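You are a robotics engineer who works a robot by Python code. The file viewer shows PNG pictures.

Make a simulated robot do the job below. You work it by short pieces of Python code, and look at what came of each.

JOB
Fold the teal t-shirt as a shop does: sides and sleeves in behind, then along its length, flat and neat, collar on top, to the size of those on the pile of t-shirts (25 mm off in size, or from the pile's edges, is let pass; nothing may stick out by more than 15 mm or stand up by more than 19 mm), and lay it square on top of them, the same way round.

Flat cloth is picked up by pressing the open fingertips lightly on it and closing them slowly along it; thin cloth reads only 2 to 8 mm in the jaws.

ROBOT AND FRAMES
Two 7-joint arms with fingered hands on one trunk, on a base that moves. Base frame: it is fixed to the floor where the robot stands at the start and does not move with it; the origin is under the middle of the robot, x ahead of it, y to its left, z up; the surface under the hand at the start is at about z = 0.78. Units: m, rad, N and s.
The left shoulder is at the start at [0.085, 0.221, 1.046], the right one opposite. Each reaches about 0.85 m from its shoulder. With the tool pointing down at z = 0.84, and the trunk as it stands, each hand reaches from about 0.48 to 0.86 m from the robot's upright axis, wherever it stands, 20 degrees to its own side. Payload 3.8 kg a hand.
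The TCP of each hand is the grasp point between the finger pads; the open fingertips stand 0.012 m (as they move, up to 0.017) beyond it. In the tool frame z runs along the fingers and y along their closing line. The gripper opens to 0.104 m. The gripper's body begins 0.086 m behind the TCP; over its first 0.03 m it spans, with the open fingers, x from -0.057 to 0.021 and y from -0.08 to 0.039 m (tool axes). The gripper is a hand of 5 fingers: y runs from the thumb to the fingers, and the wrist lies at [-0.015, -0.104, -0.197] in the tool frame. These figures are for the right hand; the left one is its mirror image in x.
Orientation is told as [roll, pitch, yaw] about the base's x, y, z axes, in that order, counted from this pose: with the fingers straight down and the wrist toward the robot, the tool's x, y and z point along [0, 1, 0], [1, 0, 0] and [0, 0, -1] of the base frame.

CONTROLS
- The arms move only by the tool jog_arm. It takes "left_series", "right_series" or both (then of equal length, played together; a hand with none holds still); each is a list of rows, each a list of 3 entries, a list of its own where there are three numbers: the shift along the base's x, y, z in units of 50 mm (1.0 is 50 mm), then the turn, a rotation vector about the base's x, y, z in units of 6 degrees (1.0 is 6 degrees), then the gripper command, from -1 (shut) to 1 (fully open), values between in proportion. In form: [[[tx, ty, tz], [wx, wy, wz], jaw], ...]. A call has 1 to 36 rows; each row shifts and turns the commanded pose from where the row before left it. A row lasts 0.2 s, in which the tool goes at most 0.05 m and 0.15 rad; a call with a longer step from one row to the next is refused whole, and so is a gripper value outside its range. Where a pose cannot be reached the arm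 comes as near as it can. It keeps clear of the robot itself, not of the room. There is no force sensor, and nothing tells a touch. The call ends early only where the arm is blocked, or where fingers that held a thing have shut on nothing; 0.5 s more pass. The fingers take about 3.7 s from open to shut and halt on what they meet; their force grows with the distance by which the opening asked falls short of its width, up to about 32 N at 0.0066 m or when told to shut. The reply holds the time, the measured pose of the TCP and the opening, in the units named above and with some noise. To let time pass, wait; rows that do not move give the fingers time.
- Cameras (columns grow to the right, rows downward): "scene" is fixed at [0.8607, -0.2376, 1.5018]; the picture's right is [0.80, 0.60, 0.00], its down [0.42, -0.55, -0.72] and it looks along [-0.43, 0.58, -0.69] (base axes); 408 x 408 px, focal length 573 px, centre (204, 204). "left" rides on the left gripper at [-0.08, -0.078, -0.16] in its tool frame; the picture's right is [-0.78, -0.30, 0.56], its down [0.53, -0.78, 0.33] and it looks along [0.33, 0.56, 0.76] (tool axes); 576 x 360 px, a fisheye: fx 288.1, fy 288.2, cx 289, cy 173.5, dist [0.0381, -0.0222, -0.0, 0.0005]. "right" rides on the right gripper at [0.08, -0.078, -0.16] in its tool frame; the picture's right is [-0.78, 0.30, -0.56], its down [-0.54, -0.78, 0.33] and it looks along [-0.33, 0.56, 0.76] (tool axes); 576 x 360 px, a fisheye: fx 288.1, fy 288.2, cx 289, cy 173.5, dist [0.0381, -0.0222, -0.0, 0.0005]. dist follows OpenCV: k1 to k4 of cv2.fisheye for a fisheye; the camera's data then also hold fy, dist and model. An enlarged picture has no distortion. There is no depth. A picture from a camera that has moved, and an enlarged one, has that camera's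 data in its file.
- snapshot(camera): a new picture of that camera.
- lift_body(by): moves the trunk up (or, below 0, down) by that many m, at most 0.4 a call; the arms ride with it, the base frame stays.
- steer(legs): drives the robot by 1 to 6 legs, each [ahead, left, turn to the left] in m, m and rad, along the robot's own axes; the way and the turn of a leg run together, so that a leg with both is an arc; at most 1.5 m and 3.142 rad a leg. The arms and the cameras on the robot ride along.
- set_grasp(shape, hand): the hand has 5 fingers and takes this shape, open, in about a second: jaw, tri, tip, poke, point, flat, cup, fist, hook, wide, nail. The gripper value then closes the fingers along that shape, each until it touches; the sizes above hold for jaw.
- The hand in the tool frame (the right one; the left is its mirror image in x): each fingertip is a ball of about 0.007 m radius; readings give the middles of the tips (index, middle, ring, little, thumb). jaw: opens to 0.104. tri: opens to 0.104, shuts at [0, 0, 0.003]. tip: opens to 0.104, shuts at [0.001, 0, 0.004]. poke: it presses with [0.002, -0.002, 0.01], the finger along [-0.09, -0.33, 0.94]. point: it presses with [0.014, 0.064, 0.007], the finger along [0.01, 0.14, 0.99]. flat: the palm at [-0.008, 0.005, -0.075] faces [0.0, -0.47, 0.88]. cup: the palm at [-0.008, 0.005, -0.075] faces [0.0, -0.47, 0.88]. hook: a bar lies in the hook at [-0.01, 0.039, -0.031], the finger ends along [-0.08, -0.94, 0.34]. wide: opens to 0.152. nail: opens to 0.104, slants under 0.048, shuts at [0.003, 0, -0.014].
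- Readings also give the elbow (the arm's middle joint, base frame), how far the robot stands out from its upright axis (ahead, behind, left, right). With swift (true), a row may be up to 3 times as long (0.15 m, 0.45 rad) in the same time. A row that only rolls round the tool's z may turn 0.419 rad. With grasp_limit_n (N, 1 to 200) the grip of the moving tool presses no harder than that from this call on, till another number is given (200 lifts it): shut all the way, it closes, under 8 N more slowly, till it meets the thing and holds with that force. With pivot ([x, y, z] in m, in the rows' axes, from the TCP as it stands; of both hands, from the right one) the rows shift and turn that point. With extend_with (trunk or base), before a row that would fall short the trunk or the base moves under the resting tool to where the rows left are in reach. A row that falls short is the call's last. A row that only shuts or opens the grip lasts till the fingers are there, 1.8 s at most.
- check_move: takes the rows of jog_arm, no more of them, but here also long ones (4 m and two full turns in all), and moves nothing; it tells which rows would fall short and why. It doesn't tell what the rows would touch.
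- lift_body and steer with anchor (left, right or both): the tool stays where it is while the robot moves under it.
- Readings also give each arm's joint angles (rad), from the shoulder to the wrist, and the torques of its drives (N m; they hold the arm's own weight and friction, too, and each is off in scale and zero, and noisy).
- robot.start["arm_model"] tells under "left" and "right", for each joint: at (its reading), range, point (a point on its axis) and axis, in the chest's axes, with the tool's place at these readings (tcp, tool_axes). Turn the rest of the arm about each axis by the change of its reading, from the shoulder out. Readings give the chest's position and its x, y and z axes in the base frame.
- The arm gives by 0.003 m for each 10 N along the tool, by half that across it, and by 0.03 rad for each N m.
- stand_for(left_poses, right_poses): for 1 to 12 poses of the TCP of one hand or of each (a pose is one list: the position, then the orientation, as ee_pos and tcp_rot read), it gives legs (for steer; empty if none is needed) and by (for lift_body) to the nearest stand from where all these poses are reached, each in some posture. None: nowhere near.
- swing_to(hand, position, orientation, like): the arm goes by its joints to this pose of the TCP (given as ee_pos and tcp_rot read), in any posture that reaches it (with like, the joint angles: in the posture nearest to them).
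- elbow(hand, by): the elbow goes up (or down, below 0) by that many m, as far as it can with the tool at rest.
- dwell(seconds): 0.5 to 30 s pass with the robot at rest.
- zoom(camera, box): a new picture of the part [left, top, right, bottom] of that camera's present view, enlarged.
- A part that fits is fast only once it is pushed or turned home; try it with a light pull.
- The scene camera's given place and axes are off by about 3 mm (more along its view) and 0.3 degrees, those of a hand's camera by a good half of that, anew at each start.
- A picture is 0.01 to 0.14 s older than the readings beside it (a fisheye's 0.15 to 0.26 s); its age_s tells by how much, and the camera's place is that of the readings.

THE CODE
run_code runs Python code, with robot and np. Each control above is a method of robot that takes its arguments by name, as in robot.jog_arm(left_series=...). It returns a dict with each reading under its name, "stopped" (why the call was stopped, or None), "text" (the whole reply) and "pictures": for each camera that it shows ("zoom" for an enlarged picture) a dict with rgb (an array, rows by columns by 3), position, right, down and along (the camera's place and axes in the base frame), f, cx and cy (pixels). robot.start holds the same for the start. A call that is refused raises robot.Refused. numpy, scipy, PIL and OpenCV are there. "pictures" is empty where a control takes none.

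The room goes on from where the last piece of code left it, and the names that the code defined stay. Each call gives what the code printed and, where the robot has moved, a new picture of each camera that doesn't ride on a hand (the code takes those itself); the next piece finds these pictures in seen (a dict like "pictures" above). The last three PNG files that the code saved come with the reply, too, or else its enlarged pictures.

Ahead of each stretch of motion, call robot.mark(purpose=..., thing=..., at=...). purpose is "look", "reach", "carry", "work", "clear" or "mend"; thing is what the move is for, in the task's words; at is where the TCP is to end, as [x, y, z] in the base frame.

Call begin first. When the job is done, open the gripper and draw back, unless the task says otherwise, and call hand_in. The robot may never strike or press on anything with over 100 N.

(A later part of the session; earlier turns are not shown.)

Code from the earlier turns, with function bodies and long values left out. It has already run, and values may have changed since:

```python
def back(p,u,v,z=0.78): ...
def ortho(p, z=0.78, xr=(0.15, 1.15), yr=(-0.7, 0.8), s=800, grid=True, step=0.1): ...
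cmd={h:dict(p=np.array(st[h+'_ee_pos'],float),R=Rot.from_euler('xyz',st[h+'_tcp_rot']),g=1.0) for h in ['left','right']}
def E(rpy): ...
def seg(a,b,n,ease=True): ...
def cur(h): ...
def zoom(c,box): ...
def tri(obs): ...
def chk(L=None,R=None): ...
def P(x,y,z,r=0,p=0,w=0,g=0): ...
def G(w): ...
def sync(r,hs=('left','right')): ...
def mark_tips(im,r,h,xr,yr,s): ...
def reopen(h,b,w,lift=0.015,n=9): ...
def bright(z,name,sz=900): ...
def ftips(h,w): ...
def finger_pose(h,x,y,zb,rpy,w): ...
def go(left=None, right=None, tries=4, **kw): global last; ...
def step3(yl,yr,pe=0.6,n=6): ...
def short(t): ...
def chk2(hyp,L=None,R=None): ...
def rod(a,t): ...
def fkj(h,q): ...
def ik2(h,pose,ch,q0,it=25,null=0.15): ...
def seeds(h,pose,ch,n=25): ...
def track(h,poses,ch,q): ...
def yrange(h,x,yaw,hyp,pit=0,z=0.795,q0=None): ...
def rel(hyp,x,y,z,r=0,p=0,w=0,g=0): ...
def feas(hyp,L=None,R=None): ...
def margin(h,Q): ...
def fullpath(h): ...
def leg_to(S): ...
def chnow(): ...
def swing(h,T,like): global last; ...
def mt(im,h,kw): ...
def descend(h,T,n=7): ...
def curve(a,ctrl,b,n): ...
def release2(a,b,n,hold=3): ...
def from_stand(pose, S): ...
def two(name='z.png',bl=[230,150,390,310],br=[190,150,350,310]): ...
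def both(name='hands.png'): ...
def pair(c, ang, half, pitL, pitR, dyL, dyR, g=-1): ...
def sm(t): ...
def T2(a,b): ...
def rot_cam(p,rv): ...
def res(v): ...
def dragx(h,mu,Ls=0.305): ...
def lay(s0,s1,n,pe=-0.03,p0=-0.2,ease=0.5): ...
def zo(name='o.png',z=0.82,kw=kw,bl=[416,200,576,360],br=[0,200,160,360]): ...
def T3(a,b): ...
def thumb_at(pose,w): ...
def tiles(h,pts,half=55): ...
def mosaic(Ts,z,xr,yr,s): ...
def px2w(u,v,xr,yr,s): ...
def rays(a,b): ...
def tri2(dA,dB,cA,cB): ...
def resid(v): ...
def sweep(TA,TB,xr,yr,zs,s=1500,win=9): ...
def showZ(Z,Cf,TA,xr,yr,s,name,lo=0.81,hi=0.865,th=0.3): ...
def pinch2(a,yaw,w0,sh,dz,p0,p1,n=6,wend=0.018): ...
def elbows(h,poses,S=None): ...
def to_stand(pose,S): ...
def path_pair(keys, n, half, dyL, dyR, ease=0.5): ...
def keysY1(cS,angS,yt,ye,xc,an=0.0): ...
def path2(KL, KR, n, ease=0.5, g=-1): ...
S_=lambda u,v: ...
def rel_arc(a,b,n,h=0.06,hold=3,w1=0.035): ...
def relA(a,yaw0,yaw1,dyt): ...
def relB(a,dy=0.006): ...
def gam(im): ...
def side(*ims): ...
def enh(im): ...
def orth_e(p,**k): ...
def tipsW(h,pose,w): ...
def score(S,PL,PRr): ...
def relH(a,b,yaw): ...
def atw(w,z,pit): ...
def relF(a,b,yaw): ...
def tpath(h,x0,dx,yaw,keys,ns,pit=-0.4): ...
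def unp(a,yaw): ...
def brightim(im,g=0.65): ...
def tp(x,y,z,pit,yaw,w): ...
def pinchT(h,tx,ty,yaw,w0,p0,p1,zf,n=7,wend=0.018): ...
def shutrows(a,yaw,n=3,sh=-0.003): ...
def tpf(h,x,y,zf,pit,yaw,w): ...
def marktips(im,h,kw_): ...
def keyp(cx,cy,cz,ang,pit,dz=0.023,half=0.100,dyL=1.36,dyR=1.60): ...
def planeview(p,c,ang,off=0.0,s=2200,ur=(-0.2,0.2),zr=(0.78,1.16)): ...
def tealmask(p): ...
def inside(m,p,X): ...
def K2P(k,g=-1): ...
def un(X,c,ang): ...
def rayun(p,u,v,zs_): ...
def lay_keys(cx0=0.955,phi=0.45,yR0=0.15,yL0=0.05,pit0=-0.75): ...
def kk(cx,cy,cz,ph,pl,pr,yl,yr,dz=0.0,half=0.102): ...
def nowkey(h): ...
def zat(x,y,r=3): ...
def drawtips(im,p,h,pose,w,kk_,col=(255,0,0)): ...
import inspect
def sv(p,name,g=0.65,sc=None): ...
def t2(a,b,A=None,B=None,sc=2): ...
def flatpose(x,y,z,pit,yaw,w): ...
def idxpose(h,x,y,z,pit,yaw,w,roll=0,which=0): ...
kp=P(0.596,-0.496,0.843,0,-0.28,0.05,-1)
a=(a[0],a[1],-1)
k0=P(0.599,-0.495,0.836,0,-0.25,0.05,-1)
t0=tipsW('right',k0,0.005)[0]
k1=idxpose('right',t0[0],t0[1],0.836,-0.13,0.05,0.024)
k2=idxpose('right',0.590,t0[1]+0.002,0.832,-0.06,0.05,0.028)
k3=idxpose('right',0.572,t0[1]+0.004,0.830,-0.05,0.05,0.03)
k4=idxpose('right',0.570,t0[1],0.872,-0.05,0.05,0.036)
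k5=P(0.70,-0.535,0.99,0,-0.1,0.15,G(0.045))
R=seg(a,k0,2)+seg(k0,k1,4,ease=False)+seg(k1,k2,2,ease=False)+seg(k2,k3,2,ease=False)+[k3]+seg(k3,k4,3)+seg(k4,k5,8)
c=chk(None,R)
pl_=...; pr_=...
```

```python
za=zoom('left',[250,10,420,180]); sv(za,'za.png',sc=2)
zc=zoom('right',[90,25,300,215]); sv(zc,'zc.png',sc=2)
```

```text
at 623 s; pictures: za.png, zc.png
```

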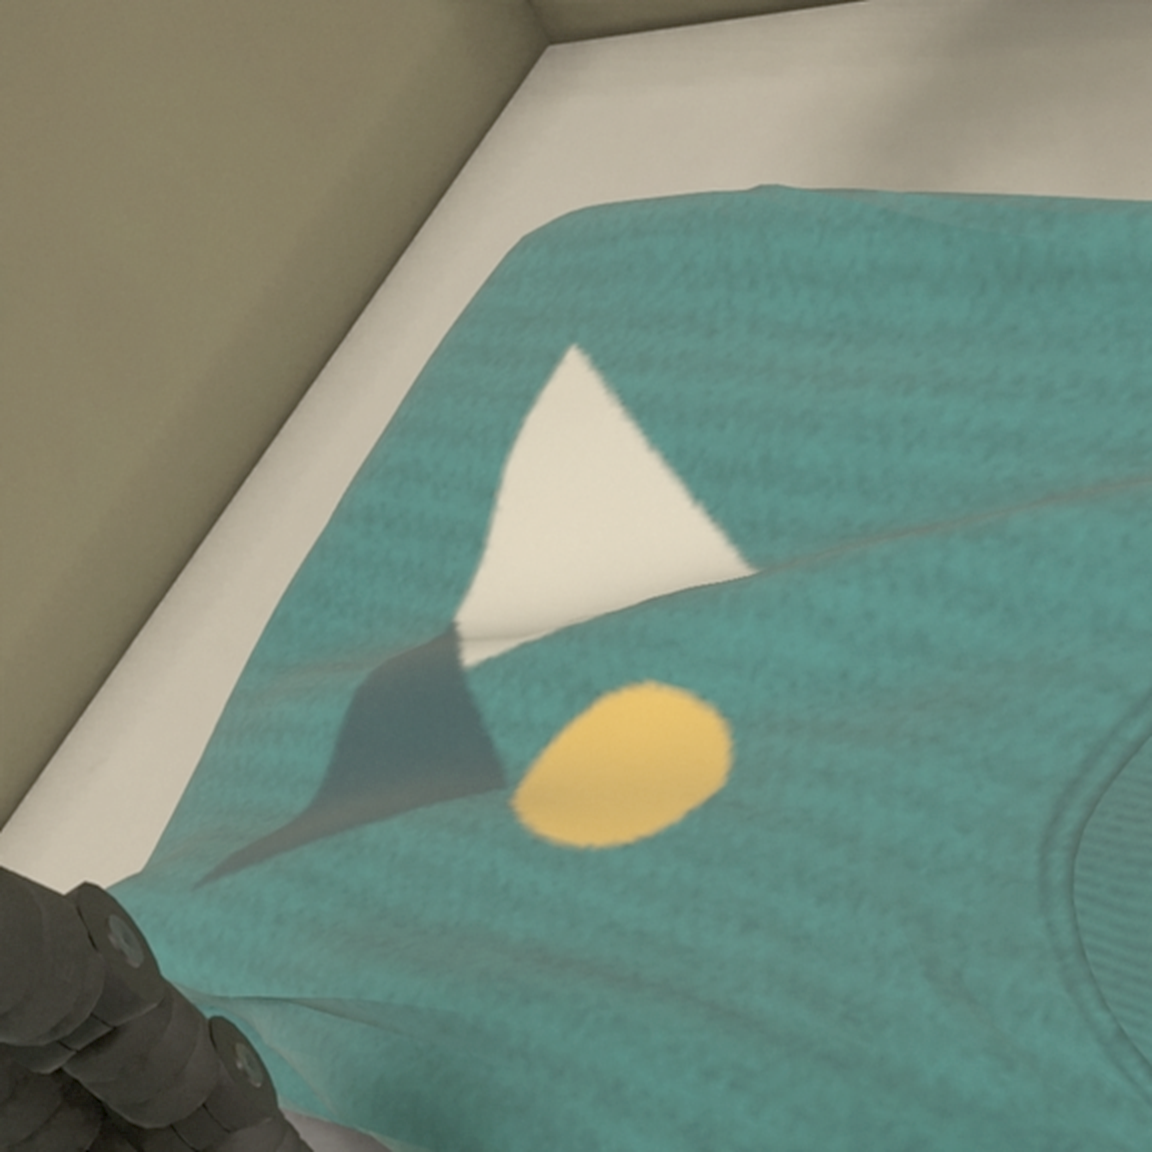

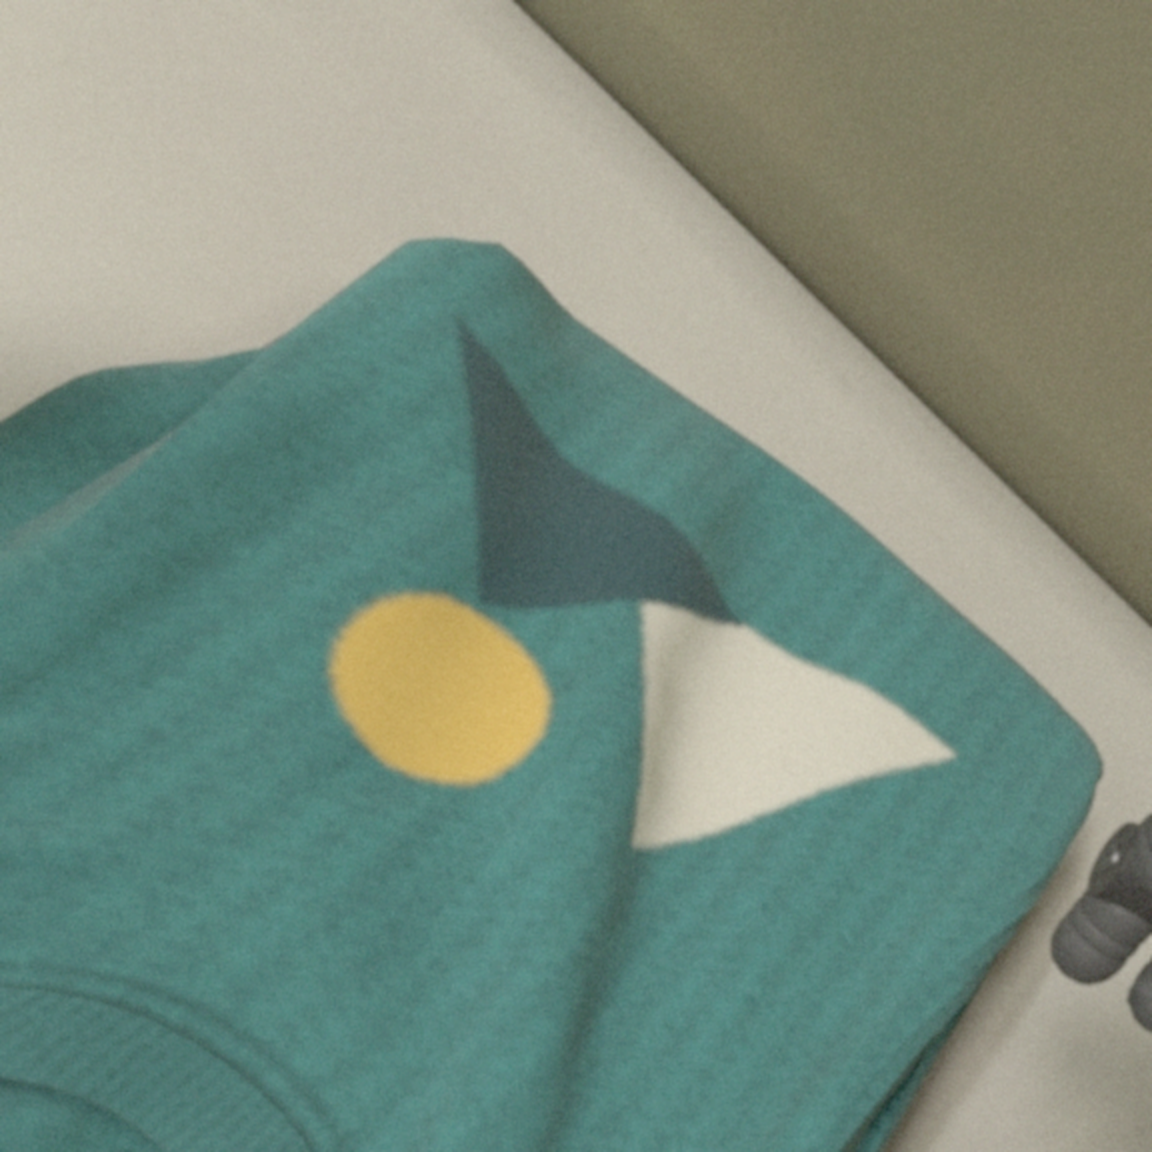

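```python
for nm,a,b in [('white apex',(958,756),(575,343)),('white top',(635,848),(760,573)),('white/blue',(738,622),(456,623)),('white left',(643,602),(466,668)),('blue top',(482,604),(508,787)),('blue left',(458,316),(192,889)),('sun',(441,688),(625,768))]:
    print(nm,t2(a,b,zc,za))
def tp(a,b): return tri([(pr_,a[0]/2,(a[1]-720)/2),(pl_,b[0]/2,b[1]/2)])
for nm,a,b in [('R tip',(186,1390),(1067,214)),('L tip',(0,1210),(992,403)),('neck',(135,1137),(880,272)),('R corner',(322,1394),(1032,122))]:
    print(nm,tp(a,b))
```

```text
white apex (array([ 0.8749, -0.5042,  0.8433]), [0.006, 0.006])
white top (array([ 0.782 , -0.4487,  0.8272]), [0.0048, 0.0048])
white/blue (array([ 0.8731, -0.4228,  0.8248]), [0.0056, 0.0056])
white left (array([ 0.8426, -0.4022,  0.8384]), [0.0052, 0.0052])
blue top (array([ 0.8086, -0.3747,  0.8341]), [0.0049, 0.0049])
blue left (array([ 0.8673, -0.3141,  0.8544]), [0.0042, 0.0042])
sun (array([ 0.7779, -0.3864,  0.8357]), [0.0055, 0.0055])
R tip (array([ 0.5609, -0.4811,  0.8097]), [0.0061, 0.0061])
L tip (array([ 0.5649, -0.3503,  0.8187]), [0.0077, 0.0077])
neck (array([ 0.6451, -0.3882,  0.8418]), [0.0058, 0.0058])
R corner (array([ 0.5999, -0.5419,  0.8165]), [0.0076, 0.0076])
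at 623 s; pictures: none, as the robot has not moved
```

```python
ptsg=[(x,y,0.84) for x in (0.60,0.68,0.76,0.84,0.91) for y in (-0.30,-0.37,-0.44,-0.51)]
TA=tiles('left',ptsg); plA=pl_
a=cur('left')
k=P(0.86,-0.165,0.945,0,-0.25,-0.85,G(0.045))
L=seg(a,k,9)
c=chk(L,None); print(c)
if 'every row' in c:
    robot.mark(purpose='reach',thing="teal t-shirt: puffed far-left corner",at=[0.86,-0.165,0.945])
    r=go(L,None)
    pl_,pr_=both('s11.png')
    TB=tiles('left',ptsg)
    za=zoom('left',[280,60,560,340]); sv(za,'za.png',sc=2)
```

```text
every row is in reach
t 625.4 stopped None
left [0.861, -0.1633, 0.9443] [0.003, -0.25, -0.853] w 0.0448 elb [0.5778, 0.216, 1.042] cmd [ 0.86  -0.165  0.945]
right [0.7003, -0.5329, 0.9893] [-0.004, -0.101, 0.148] w 0.0444 elb [0.2722, -0.6119, 1.066] cmd [ 0.7   -0.535  0.99 ]
base [0.1852, -0.0913, -0.149] chest [0.2313, -0.0967, 1.0576] [-0.138, 0.319]
at 625 s; pictures: scene, s11.png, za.png
```

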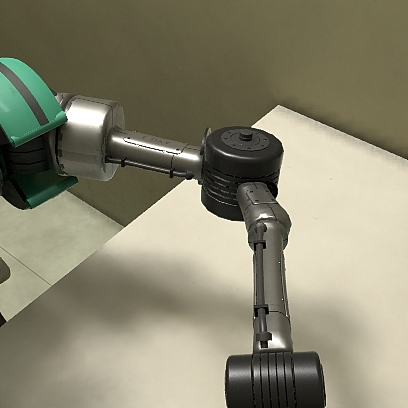

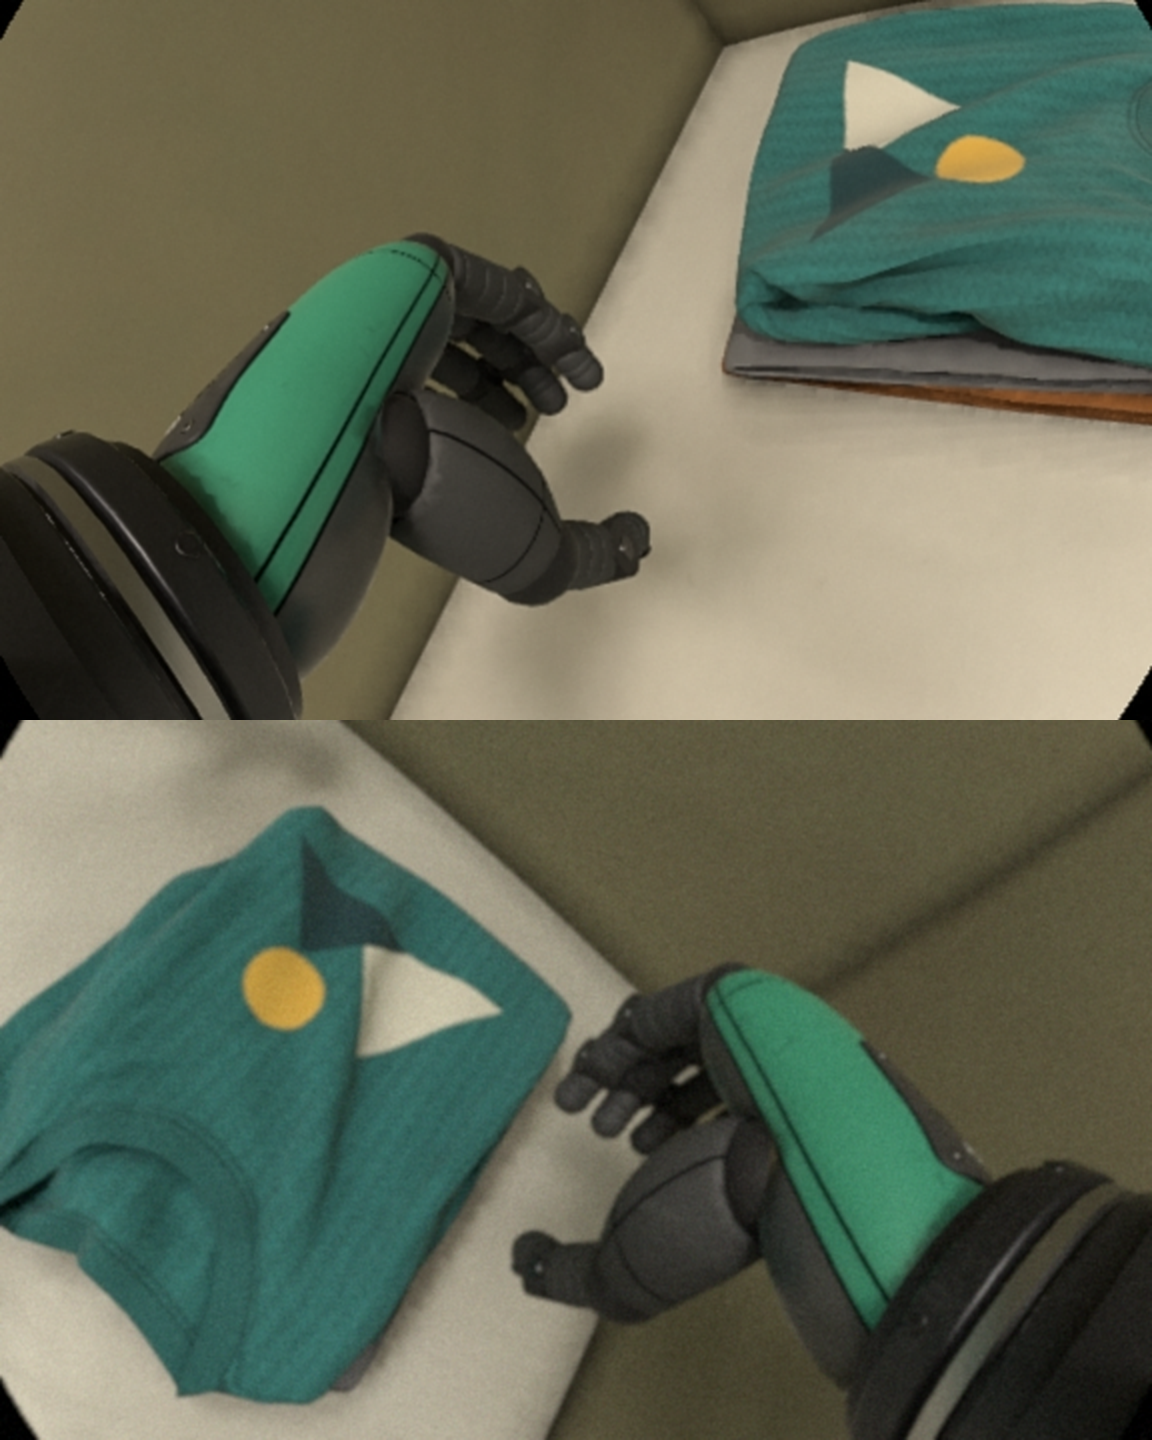

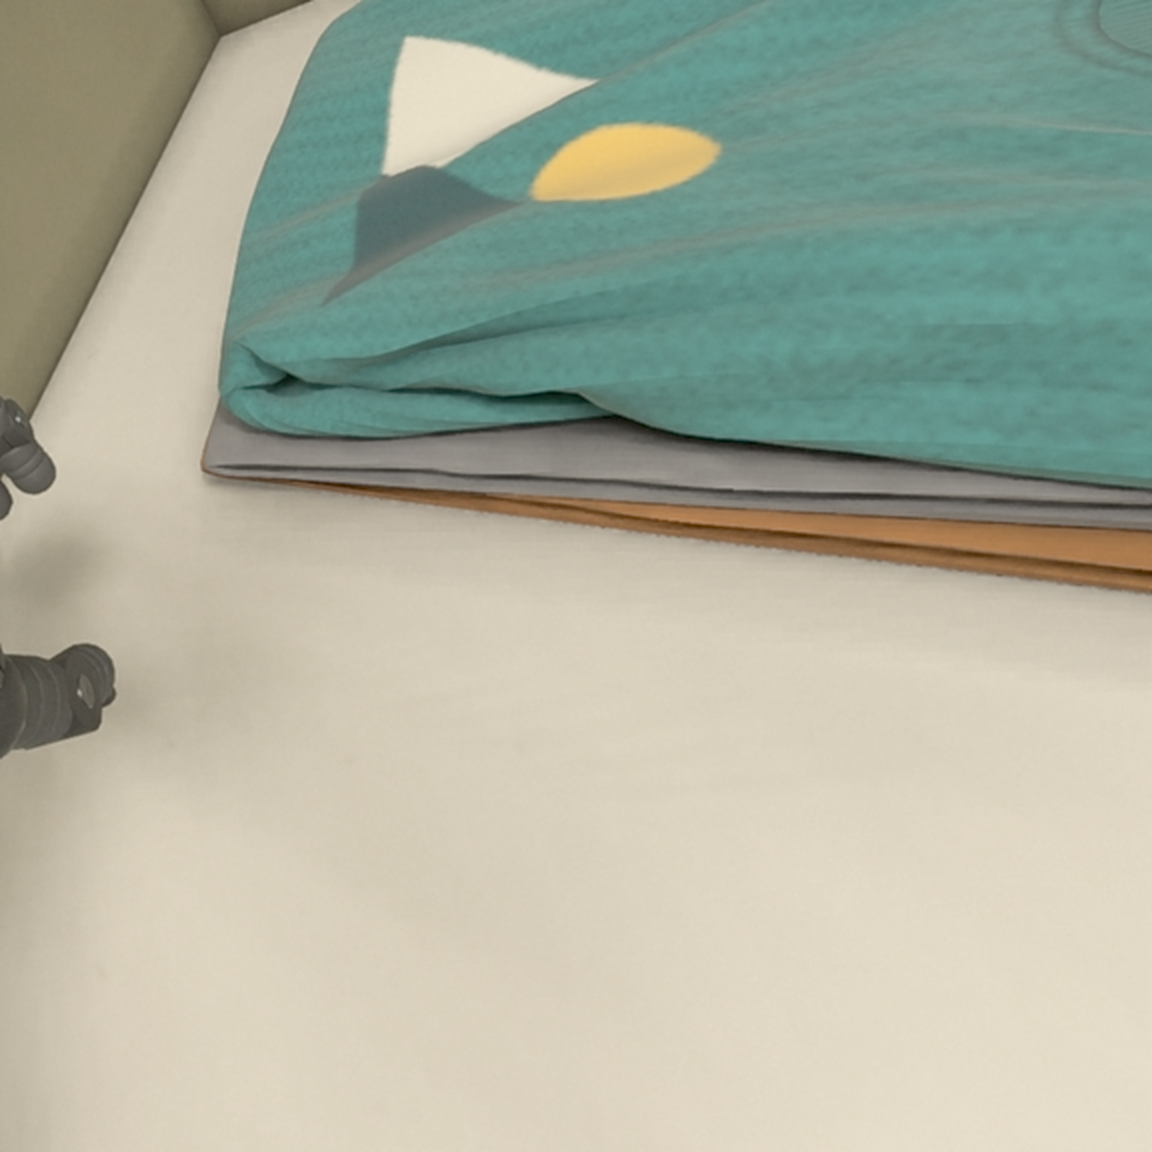

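```python
xr=(0.56,0.96); yr=(-0.57,-0.25)
out=sweep(TA,TB,xr,yr,np.arange(0.80,0.885,0.0015),s=1500,win=11)
Z,Cf=out[0],out[1]
showZ(Z,Cf,TA,xr,yr,1500,'hz.png',lo=0.81,hi=0.875)
def grid(Z,Cf,xr,yr,s=1500,th=0.3,dx=0.02,dy=0.02):
    ys=np.arange(-0.27,-0.551,-dy)
    print('      '+' '.join('%5.2f'%y for y in ys))
    for x in np.arange(0.93,0.569,-dx):
        row=[]
        for y in ys:
            i=int((xr[1]-x)*s); j=int((yr[1]-y)*s)
            zz=Z[max(i-5,0):i+6,max(j-5,0):j+6]; cc=Cf[max(i-5,0):i+6,max(j-5,0):j+6]
            m=cc>th
            row.append('%5.0f'%((np.median(zz[m])-0.8)*1000) if m.sum()>30 else '    .')
        print('%5.2f '%x+' '.join(row))
grid(Z,Cf,xr,yr)
```

```text
-0.27 -0.29 -0.31 -0.33 -0.35 -0.37 -0.39 -0.41 -0.43 -0.45 -0.47 -0.49 -0.51 -0.53 -0.55
 0.93     .     .     .    33    34    34    36    37    37    39    42    43    42    40    37
 0.91    37    10     .    34    34    36    34    64    27    36    42    43    43    42     .
 0.89     .     6    19     .    33     .     .    46    24     .    39    39    45    40     .
 0.87    69    51    51     9    55    58    45    42    49    42    45    46    64    67    73
 0.85     .    49    39     6     .    45    45     .    34    39    46    54    67    66     .
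 0.83     .    67    12     0    25    49    49    48    40    43    51    54    64    58    13
 0.81     .    34    69    46     3    46    48    79    49    40    46    54    36    58     9
 0.79     .    58    30    79     .    73    72    63     .    37    51    52    33    70     9
 0.77    66    61    70    79    57     3    45    55     .     9    66    51    31    72    31
 0.75     6    61    69    16    58     7    40    42     .    67    64    49    30    60    57
 0.73    36    76    39    72    55    33    12    46    81    64    64    46    60    60    33
 0.71    75    12    84    82    69    33    49    12    10    60    78    76    76    58     .
 0.69     .    37    57    81    24    33    30    28    27    60    21    45    57    55    52
 0.67    37     .    75    57    37     .     .    42    31     .    16    43    19    52    51
 0.65     .     .    72    54    37    21     .    34    33     .    43    43    76    49    48
 0.63     .     .     .     .     .     .    58     .    46    37     .     .    24    45    45
 0.61     .     .     .     .     .     .     .     9     .     .     .     .     .    42    12
 0.59     .     .     .     .     .     .     .     .     .     .     .     .     .     .     .
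 0.57     .     .     .     .     .     .     .     .     .     .     .     .     .     .     .
at 625 s; pictures: hz.png
```

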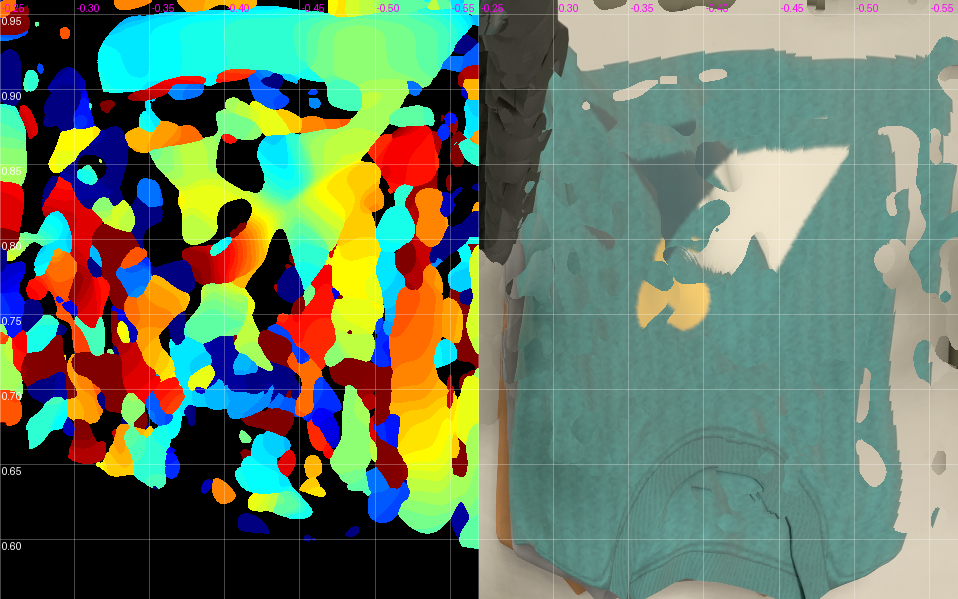

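```python
def tl(a,b,A=None,B=None): return tri([(A or plA,a[0]/2,a[1]/2),(B or pl_,b[0]/2,b[1]/2)])
for nm,a,b in [('white apex',(683,96),(849,61)),('white top',(744,167),(960,107)),('white left',(651,192),(882,147)),('blue top',(665,234),(933,177)),('blue left',(568,262),(812,238)),('sun',(703,228),(980,160))]:
    print(nm,tl(a,b))
zb=zoom('left',[345,95,505,215]); sv(zb,'zb.png',sc=2)
```

```text
white apex (array([ 0.8554, -0.4938,  0.8536]), [0.0023, 0.0023])
white top (array([ 0.7784, -0.4488,  0.8313]), [0.0032, 0.0032])
white left (array([ 0.8236, -0.3981,  0.851 ]), [0.001, 0.001])
blue top (array([ 0.7907, -0.3701,  0.8484]), [0.0016, 0.0016])
blue left (array([ 0.852 , -0.3231,  0.8576]), [0.0017, 0.0017])
sun (array([ 0.7642, -0.3824,  0.8472]), [0.0012, 0.0012])
at 625 s; pictures: zb.png
```

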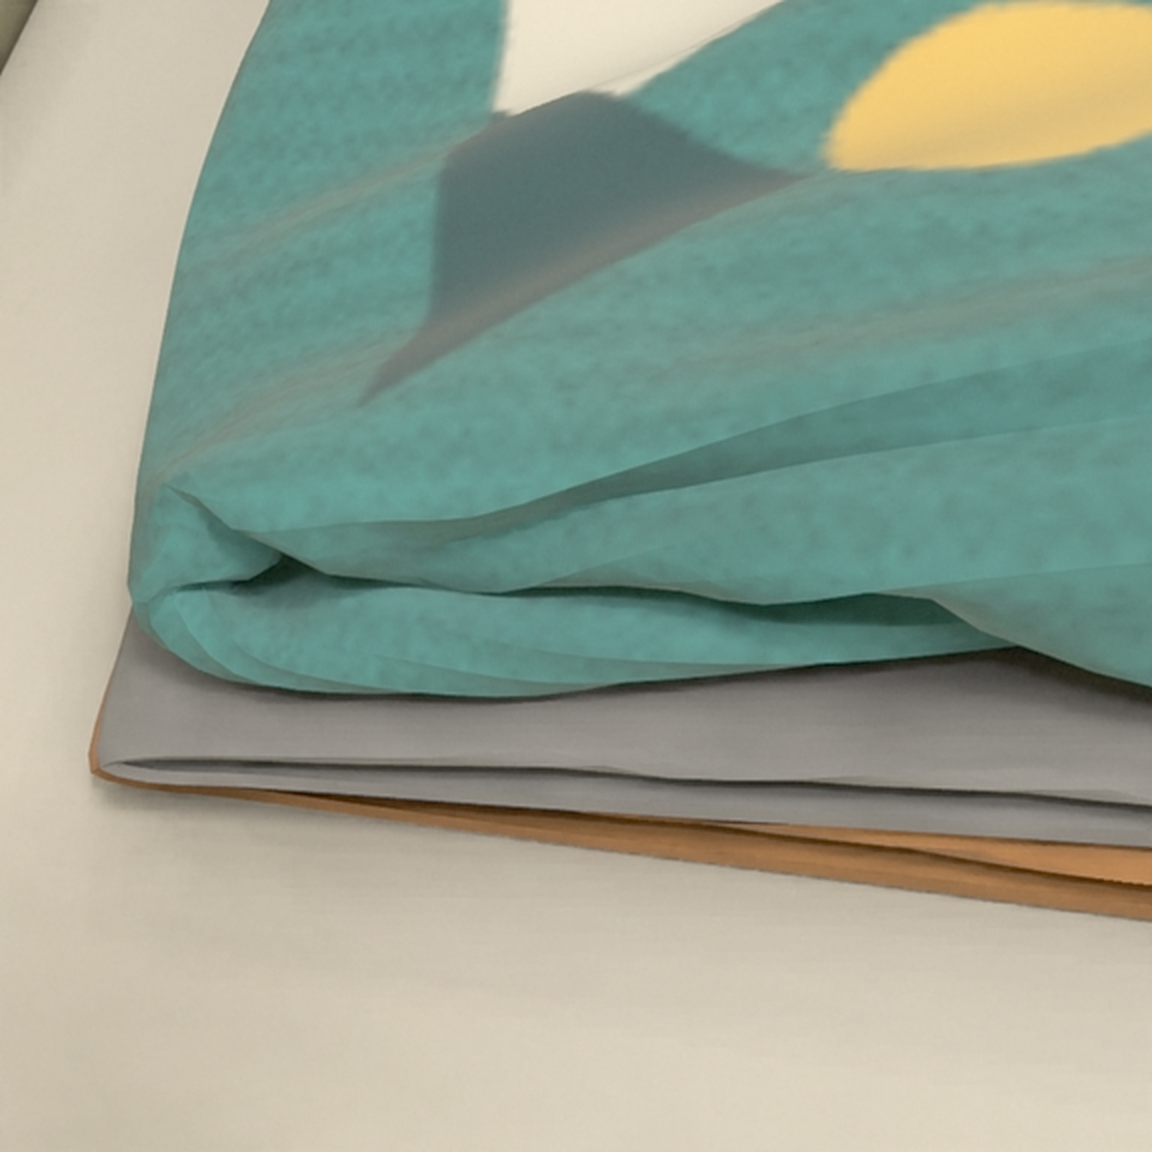

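```python
for nm,uv,z in [('pile corner top',(100,760),0.812),('pile edge',(600,770),0.815),('pile edge2',(1100,800),0.815),('lower tube',(250,685),0.822),('lower tube',(400,695),0.822),('lower tube',(700,678),0.822),('lower tube',(1000,648),0.822),('lower corner',(135,600),0.83),('chest edge',(1150,688),0.822),('upper',(500,590),0.842),('upper',(930,598),0.838),('upper corner',(170,485),0.855)]:
    print(nm,np.round(back(zb,uv[0]/2,uv[1]/2,z),3))
zc=zoom('right',[70,25,220,140]); sv(zc,'zc.png',sc=2)
```

```text
pile corner top [ 0.914 -0.267  0.812]
pile edge [ 0.814 -0.271  0.815]
pile edge2 [ 0.749 -0.271  0.815]
lower tube [ 0.879 -0.282  0.822]
lower tube [ 0.848 -0.28   0.822]
lower tube [ 0.8   -0.286  0.822]
lower tube [ 0.762 -0.292  0.822]
lower corner [ 0.906 -0.297  0.83 ]
chest edge [ 0.745 -0.285  0.822]
upper [ 0.827 -0.29   0.842]
upper [ 0.768 -0.29   0.838]
upper corner [ 0.89  -0.308  0.855]
at 625 s; pictures: zc.png
```

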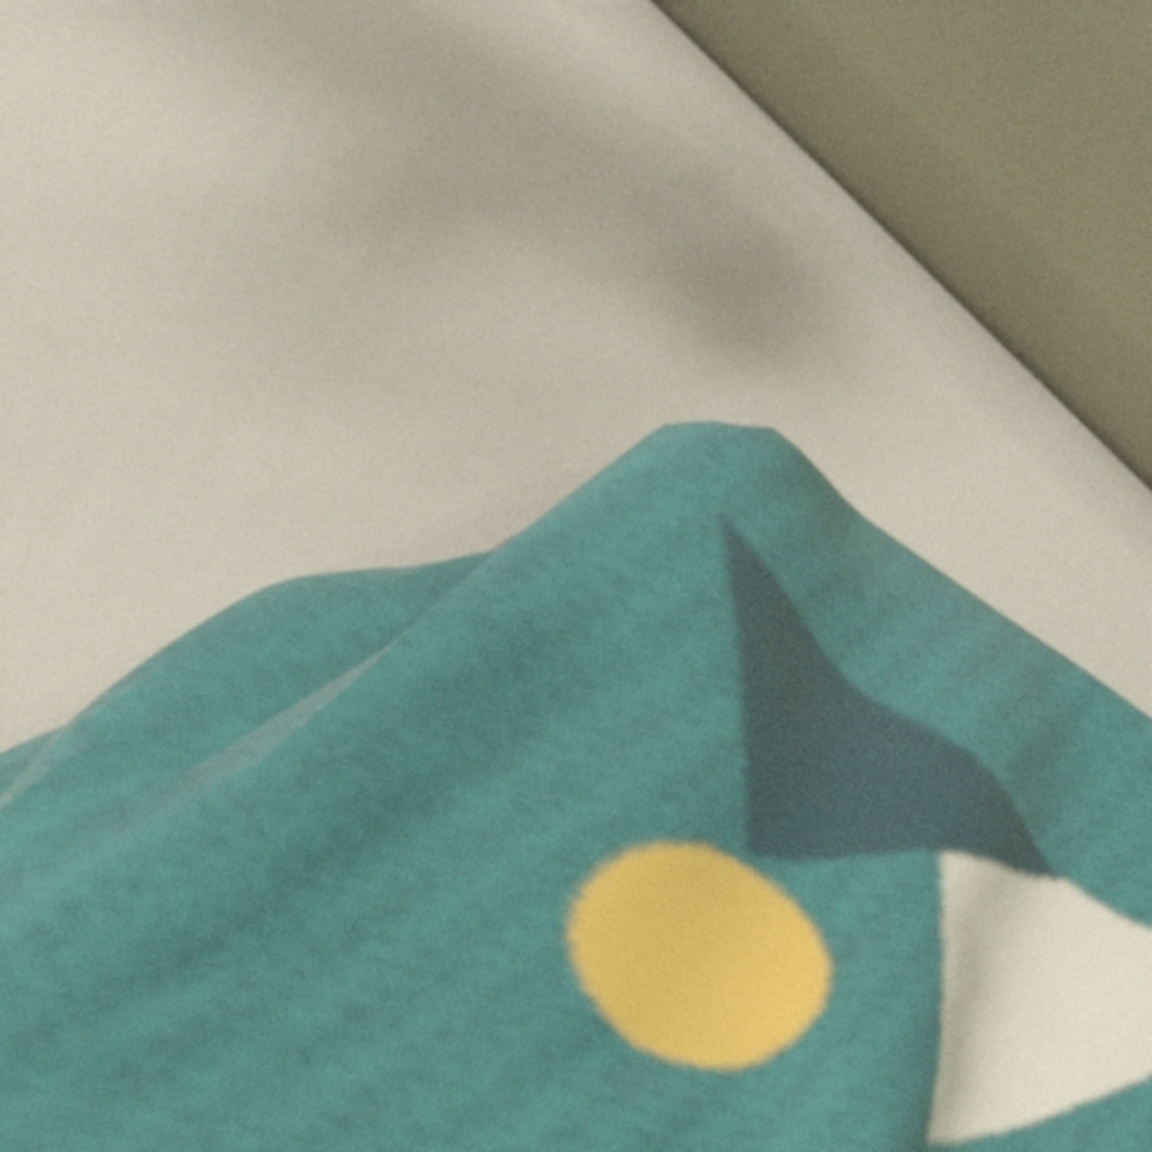

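```python
robot.mark(purpose='work',thing="teal t-shirt: pat the folds flat",at=[0.83,-0.31,0.80])
r=robot.set_grasp(shape='flat',hand='left')
print(r['text'][:3000])
print([k for k in r.keys()])
```

```text
time_s: 626.3
left_ee_pos: [0.8607, -0.1634, 0.9443]
left_tcp_rot: [0.005, -0.251, -0.852]
left_grip_width: 0.096
left_shape: flat
left_fingertips: [[-0.0105, 0.0917, -0.0192], [0.01, 0.1007, -0.015], [0.0328, 0.0946, -0.0211], [0.0542, 0.0713, -0.0309], [-0.043, 0.0545, -0.0471]]
left_joint angles: [1.789, 0.595, -1.325, 1.473, 1.34, -0.902, 0.204]
left_joint torques: [15.6, 0.2, 7.62, 1.56, -0.19, 1.21, 0.05]
left_elbow: [0.5778, 0.216, 1.042]
right_ee_pos: [0.7002, -0.5329, 0.9893]
right_tcp_rot: [-0.004, -0.101, 0.148]
right_grip_width: 0.0444
right_shape: jaw
right_fingertips: [[0.0056, 0.0292, 0.0046], [-0.0104, 0.029, 0.0038], [-0.0285, 0.0293, -0.0002], [-0.0423, 0.032, -0.0115], [-0.0006, -0.0306, 0.0025]]
right_joint angles: [1.998, 1.391, -1.386, 1.765, 1.595, -1.159, 0.099]
right_joint torques: [11.31, -2.62, 8.84, 0.45, -0.07, 0.7, 0.02]
right_elbow: [0.2722, -0.6119, 1.066]
trunk travel left (down, up): [-0.138, 0.319]
robot x, y, heading: [0.1851, -0.0913, -0.149]
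stands out: [0.78, 0.36, 0.44, 0.57]
chest position: [0.2312, -0.0968, 1.0576]
chest axes: [[0.9542, -0.1433, -0.2627], [0.1485, 0.9889, 0.0001], [0.2598, -0.0391, 0.9649]]
['stopped', 'text', 'time_s', 'left_ee_pos', 'left_tcp_rot', 'left_grip_width', 'left_shape', 'left_fingertips', 'left_joint angles', 'left_joint torques', 'left_elbow', 'right_ee_pos', 'right_tcp_rot', 'right_grip_width', 'right_shape', 'right_fingertips', 'right_joint angles', 'right_joint torques', 'right_elbow', 'trunk travel left (down, up)', 'robot x, y, heading', 'stands out', 'chest position', 'chest axes', 'pictures']
at 626 s; pictures: scene
```

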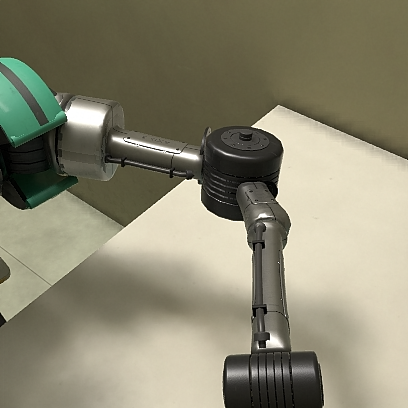

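```python
FT=np.array(r['left_fingertips'])
n=np.array([0,-0.47,0.88]); n/=np.linalg.norm(n); palm=np.array([0.008,0.005,-0.075])
print('tip bottoms beyond palm plane',np.round((FT-palm)@n+0.007,4))
print('along',np.round((FT-palm)@np.array([0,0.88,0.47]),4))
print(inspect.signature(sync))
pl_,pr_=both('s12.png')
print(cmd['left'])
```

```text
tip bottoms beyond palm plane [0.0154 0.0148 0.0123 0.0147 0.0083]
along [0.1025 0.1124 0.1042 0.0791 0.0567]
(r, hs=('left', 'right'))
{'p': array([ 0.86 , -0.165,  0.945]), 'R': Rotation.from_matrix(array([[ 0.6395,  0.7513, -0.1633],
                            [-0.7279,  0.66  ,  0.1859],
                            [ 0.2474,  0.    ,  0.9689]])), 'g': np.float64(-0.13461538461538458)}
at 626 s; pictures: s12.png
```

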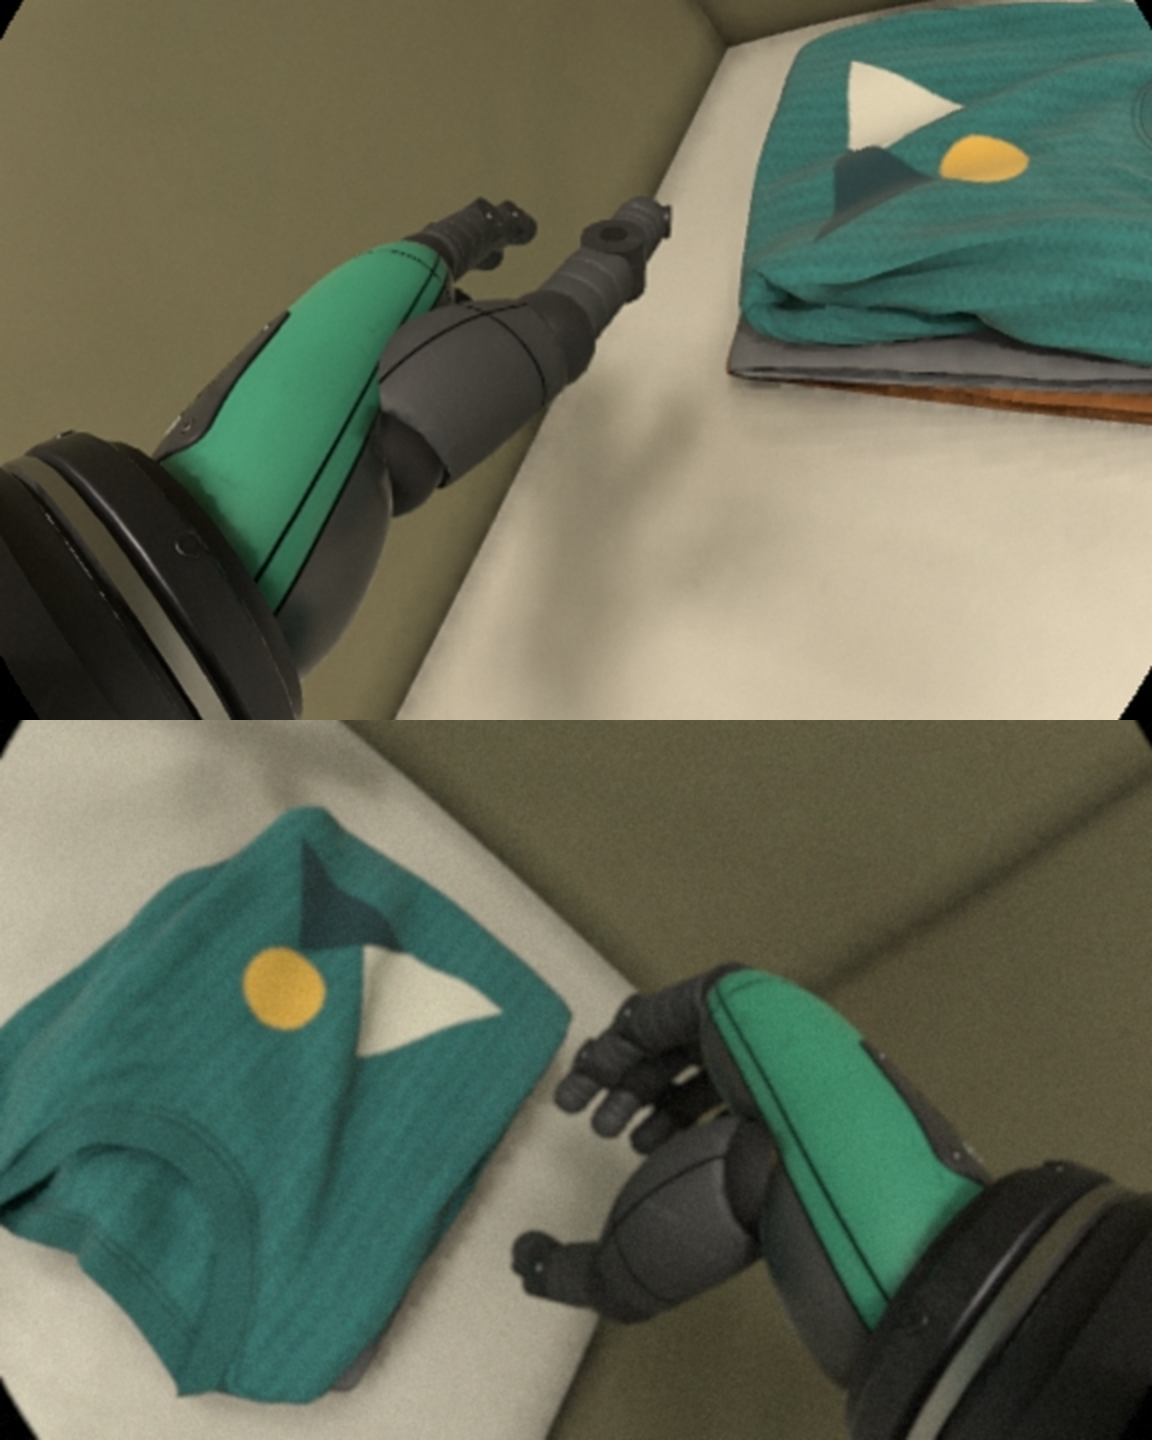

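```python
def toolM(R): return R.as_matrix()@np.array([[0,1,0],[1,0,0],[0,0,-1]]).T
def pat(h,x,y,zb,yaw,pit=-0.53,roll=0.0):
    R_=E([roll,pit,yaw]); t=FT[1]*np.array([1 if h=='left' else -1,1,1])
    return (np.array([x,y,zb+0.007])-toolM(R_)@t,R_,1)
def patinfo(h,k):
    s=1 if h=='left' else -1; M=toolM(k[1])
    pts={'idx':FT[0],'mid':FT[1],'ring':FT[2],'lit':FT[3],'thumb':FT[4],'palm':palm,'cam':np.array([-0.08,-0.078,-0.16]),'wrist':np.array([0.015,-0.104,-0.197])}
    return {n_:np.round(k[0]+M@(v*np.array([s,1,1])),3).tolist() for n_,v in pts.items()}
a=cur('left'); a=(a[0],a[1],1); cmd['left']['g']=1
k1=pat('left',0.893,-0.322,0.875,-0.2); k2=pat('left',0.895,-0.319,0.829,-0.2)
print(patinfo('left',k2),k2[0])
L=curve(a,[0.83,-0.27,0.90],k1,9)+seg(k1,k2,5)+[k2]
c=chk(L,None); print(c); print(elbows('left',[k1,k2]))
```

```text
{'idx': [0.881, -0.337, 0.835], 'mid': [0.895, -0.319, 0.836], 'ring': [0.891, -0.295, 0.838], 'lit': [0.871, -0.269, 0.835], 'thumb': [0.829, -0.36, 0.84], 'palm': [0.784, -0.299, 0.839], 'cam': [0.654, -0.362, 0.871], 'wrist': [0.633, -0.261, 0.89]} [ 0.8153 -0.313   0.7722]
every row is in reach
[([0.57, 0.06, 0.95], np.float64(0.0)), ([0.56, 0.06, 0.93], np.float64(0.0))]
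at 626 s; pictures: scene
```

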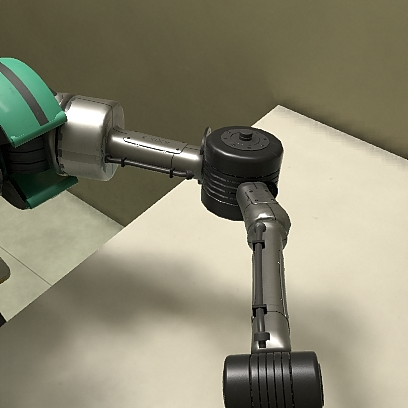

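```python
k1=pat('left',0.893,-0.322,0.875,-0.2,-0.49); k2=pat('left',0.895,-0.319,0.831,-0.2,-0.49)
print(patinfo('left',k2),k2[0])
L=curve(a,[0.83,-0.27,0.90],k1,9)+seg(k1,k2,5)+[k2]
c=chk(L,None); print(c)
if 'every row' in c:
    r=go(L,None)
    print(r['left_joint torques'])
    pl_,pr_=both('s12.png')
```

```text
{'idx': [0.881, -0.337, 0.837], 'mid': [0.895, -0.319, 0.838], 'ring': [0.891, -0.295, 0.841], 'lit': [0.871, -0.269, 0.838], 'thumb': [0.83, -0.36, 0.845], 'palm': [0.784, -0.299, 0.846], 'cam': [0.656, -0.362, 0.882], 'wrist': [0.635, -0.261, 0.902]} [ 0.8129 -0.3126  0.7774]
every row is in reach
t 629.4 stopped None
left [0.8135, -0.3115, 0.7773] [0.002, -0.49, -0.199] w 0.0 elb [0.574, 0.059, 0.954] cmd [ 0.8129 -0.3126  0.7774]
right [0.6998, -0.5329, 0.9894] [-0.004, -0.101, 0.148] w 0.0444 elb [0.2731, -0.612, 1.0651] cmd [ 0.7   -0.535  0.99 ]
base [0.1851, -0.0913, -0.149] chest [0.231, -0.0968, 1.0574] [-0.138, 0.319]
[13.78, -1.13, 6.27, 2.64, -0.85, 0.02, 0.01]
at 629 s; pictures: scene, s12.png
```

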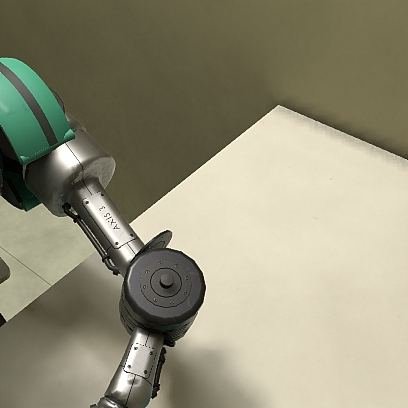

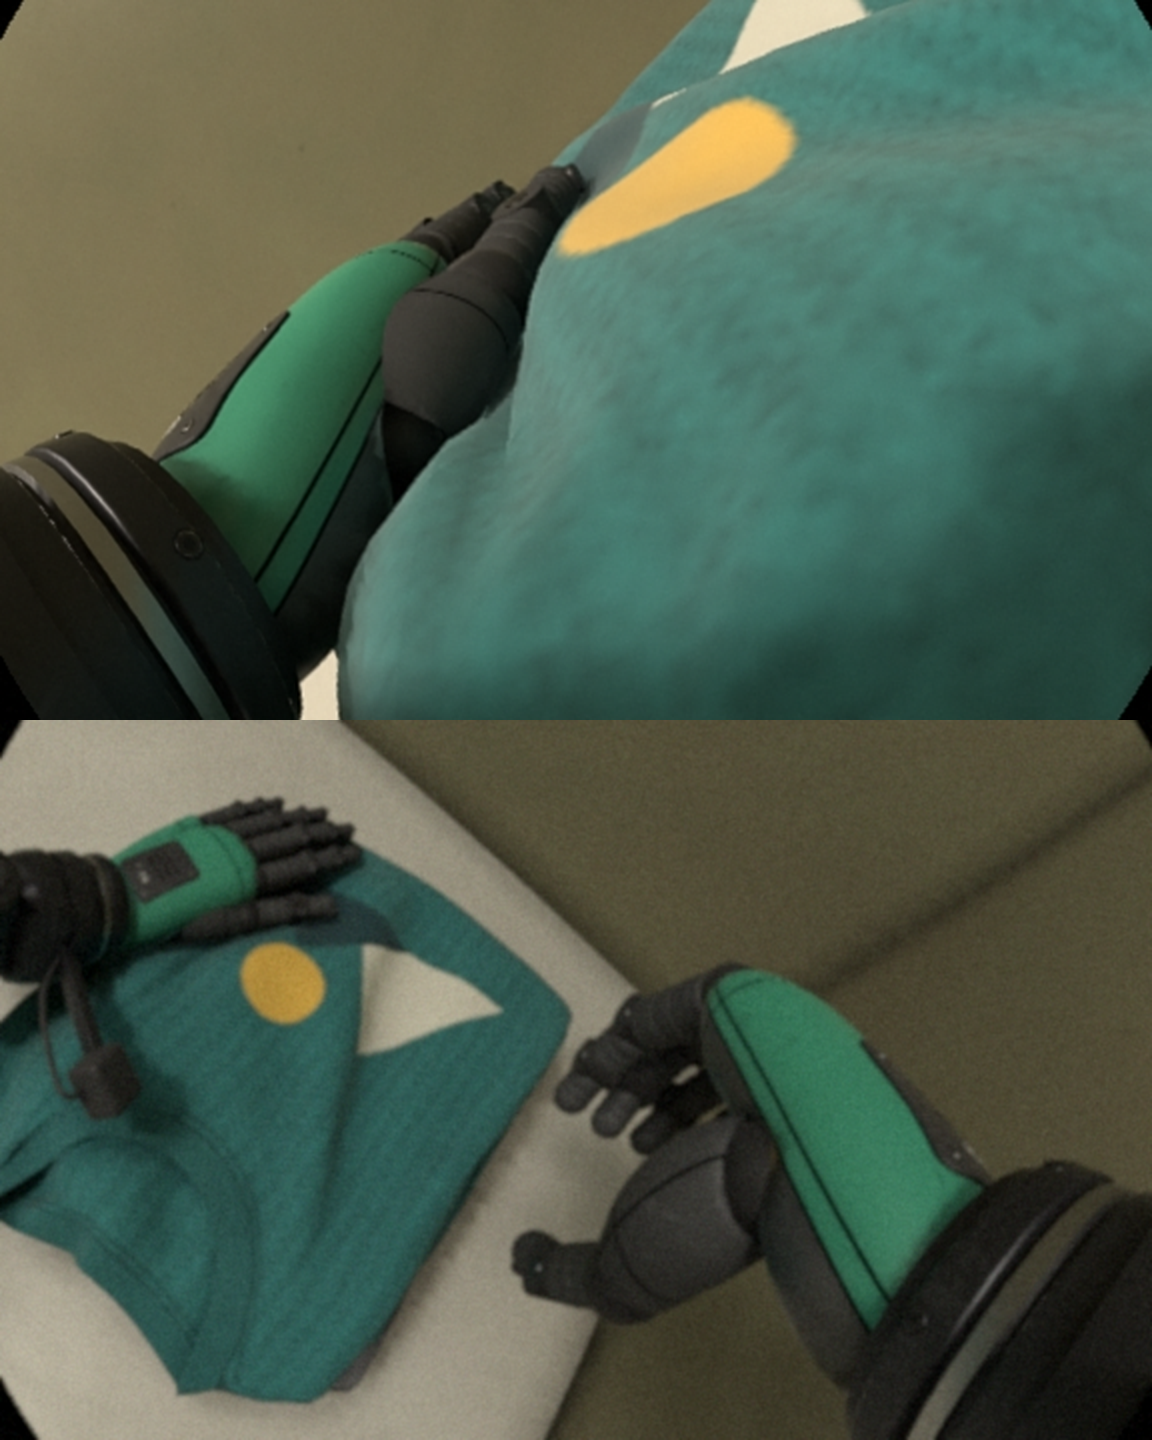

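```python
a=cur('left')
k3=pat('left',0.895,-0.319,0.826,-0.2,-0.515)
L=seg(a,k3,3)+[k3]
r=go(L,None)
print(r['left_joint torques'],r['left_fingertips'])
```

```text
t 630.3 stopped None
left [0.8145, -0.3115, 0.7726] [-0.002, -0.518, -0.198] w 0.0 elb [0.5731, 0.0591, 0.9488] cmd [ 0.8144 -0.3129  0.7703]
right [0.6994, -0.5327, 0.9895] [-0.004, -0.101, 0.148] w 0.0444 elb [0.2731, -0.612, 1.0651] cmd [ 0.7   -0.535  0.99 ]
base [0.1851, -0.0913, -0.149] chest [0.2305, -0.0966, 1.0576] [-0.138, 0.319]
[10.93, -1.98, 4.81, 1.82, -0.18, -0.07, -0.09] [[-0.0117, 0.098, -0.026], [0.0102, 0.1057, -0.0192], [0.0326, 0.0973, -0.0233], [0.055, 0.0756, -0.0357], [-0.0411, 0.0571, -0.0473]]
at 630 s; pictures: scene
```

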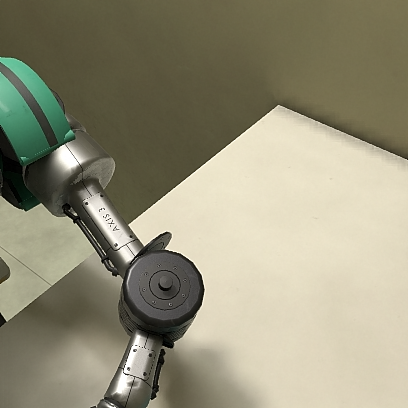

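```python
FT=np.array(r['left_fingertips'])
a=cur('left')
k4=pat('left',0.90,-0.320,0.827,-0.2,-0.44)
print(patinfo('left',k4),k4[0])
r=go(seg(a,k4,3)+[k4],None); print(r['left_fingertips'])
k5=pat('left',0.885,-0.365,0.90,-0.3,-0.44)
r=go(curve(k4,k4[0]+np.array([0,0,0.06]),k5,5),None); print(r['left_fingertips'])
pl_,pr_=both('s12.png')
zc=zoom('right',[70,25,220,140]); sv(zc,'zc.png',sc=2)
```

```text
{'idx': [0.886, -0.34, 0.837], 'mid': [0.9, -0.32, 0.834], 'ring': [0.895, -0.296, 0.834], 'lit': [0.875, -0.269, 0.836], 'thumb': [0.835, -0.359, 0.839], 'palm': [0.787, -0.299, 0.842], 'cam': [0.66, -0.363, 0.883], 'wrist': [0.641, -0.263, 0.906]} [ 0.8123 -0.3126  0.7716]
t 631.9 stopped None
left [0.8125, -0.3111, 0.7733] [-0.002, -0.448, -0.199] w 0.0 elb [0.5751, 0.058, 0.956] cmd [ 0.8123 -0.3126  0.7716]
right [0.6995, -0.5326, 0.9897] [-0.003, -0.103, 0.148] w 0.0444 elb [0.2731, -0.612, 1.0651] cmd [ 0.7   -0.535  0.99 ]
base [0.1851, -0.0913, -0.149] chest [0.2307, -0.0965, 1.0573] [-0.138, 0.319]
[[-0.0117, 0.098, -0.026], [0.0111, 0.1069, -0.0197], [0.0323, 0.098, -0.0232], [0.055, 0.0756, -0.0357], [-0.04, 0.056, -0.0471]]
t 633.3 stopped None
left [0.7983, -0.3474, 0.844] [0.002, -0.44, -0.297] w 0.0 elb [0.5799, 0.0439, 0.987] cmd [ 0.7984 -0.3489  0.8446]
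right [0.7, -0.5329, 0.9893] [-0.004, -0.101, 0.148] w 0.0444 elb [0.272, -0.6121, 1.0659] cmd [ 0.7   -0.535  0.99 ]
base [0.1851, -0.0913, -0.149] chest [0.231, -0.0968, 1.0579] [-0.138, 0.319]
[[-0.0117, 0.098, -0.026], [0.0115, 0.1059, -0.019], [0.0323, 0.098, -0.0232], [0.055, 0.0756, -0.0357], [-0.0406, 0.0564, -0.0467]]
at 633 s; pictures: scene, s12.png, zc.png
```

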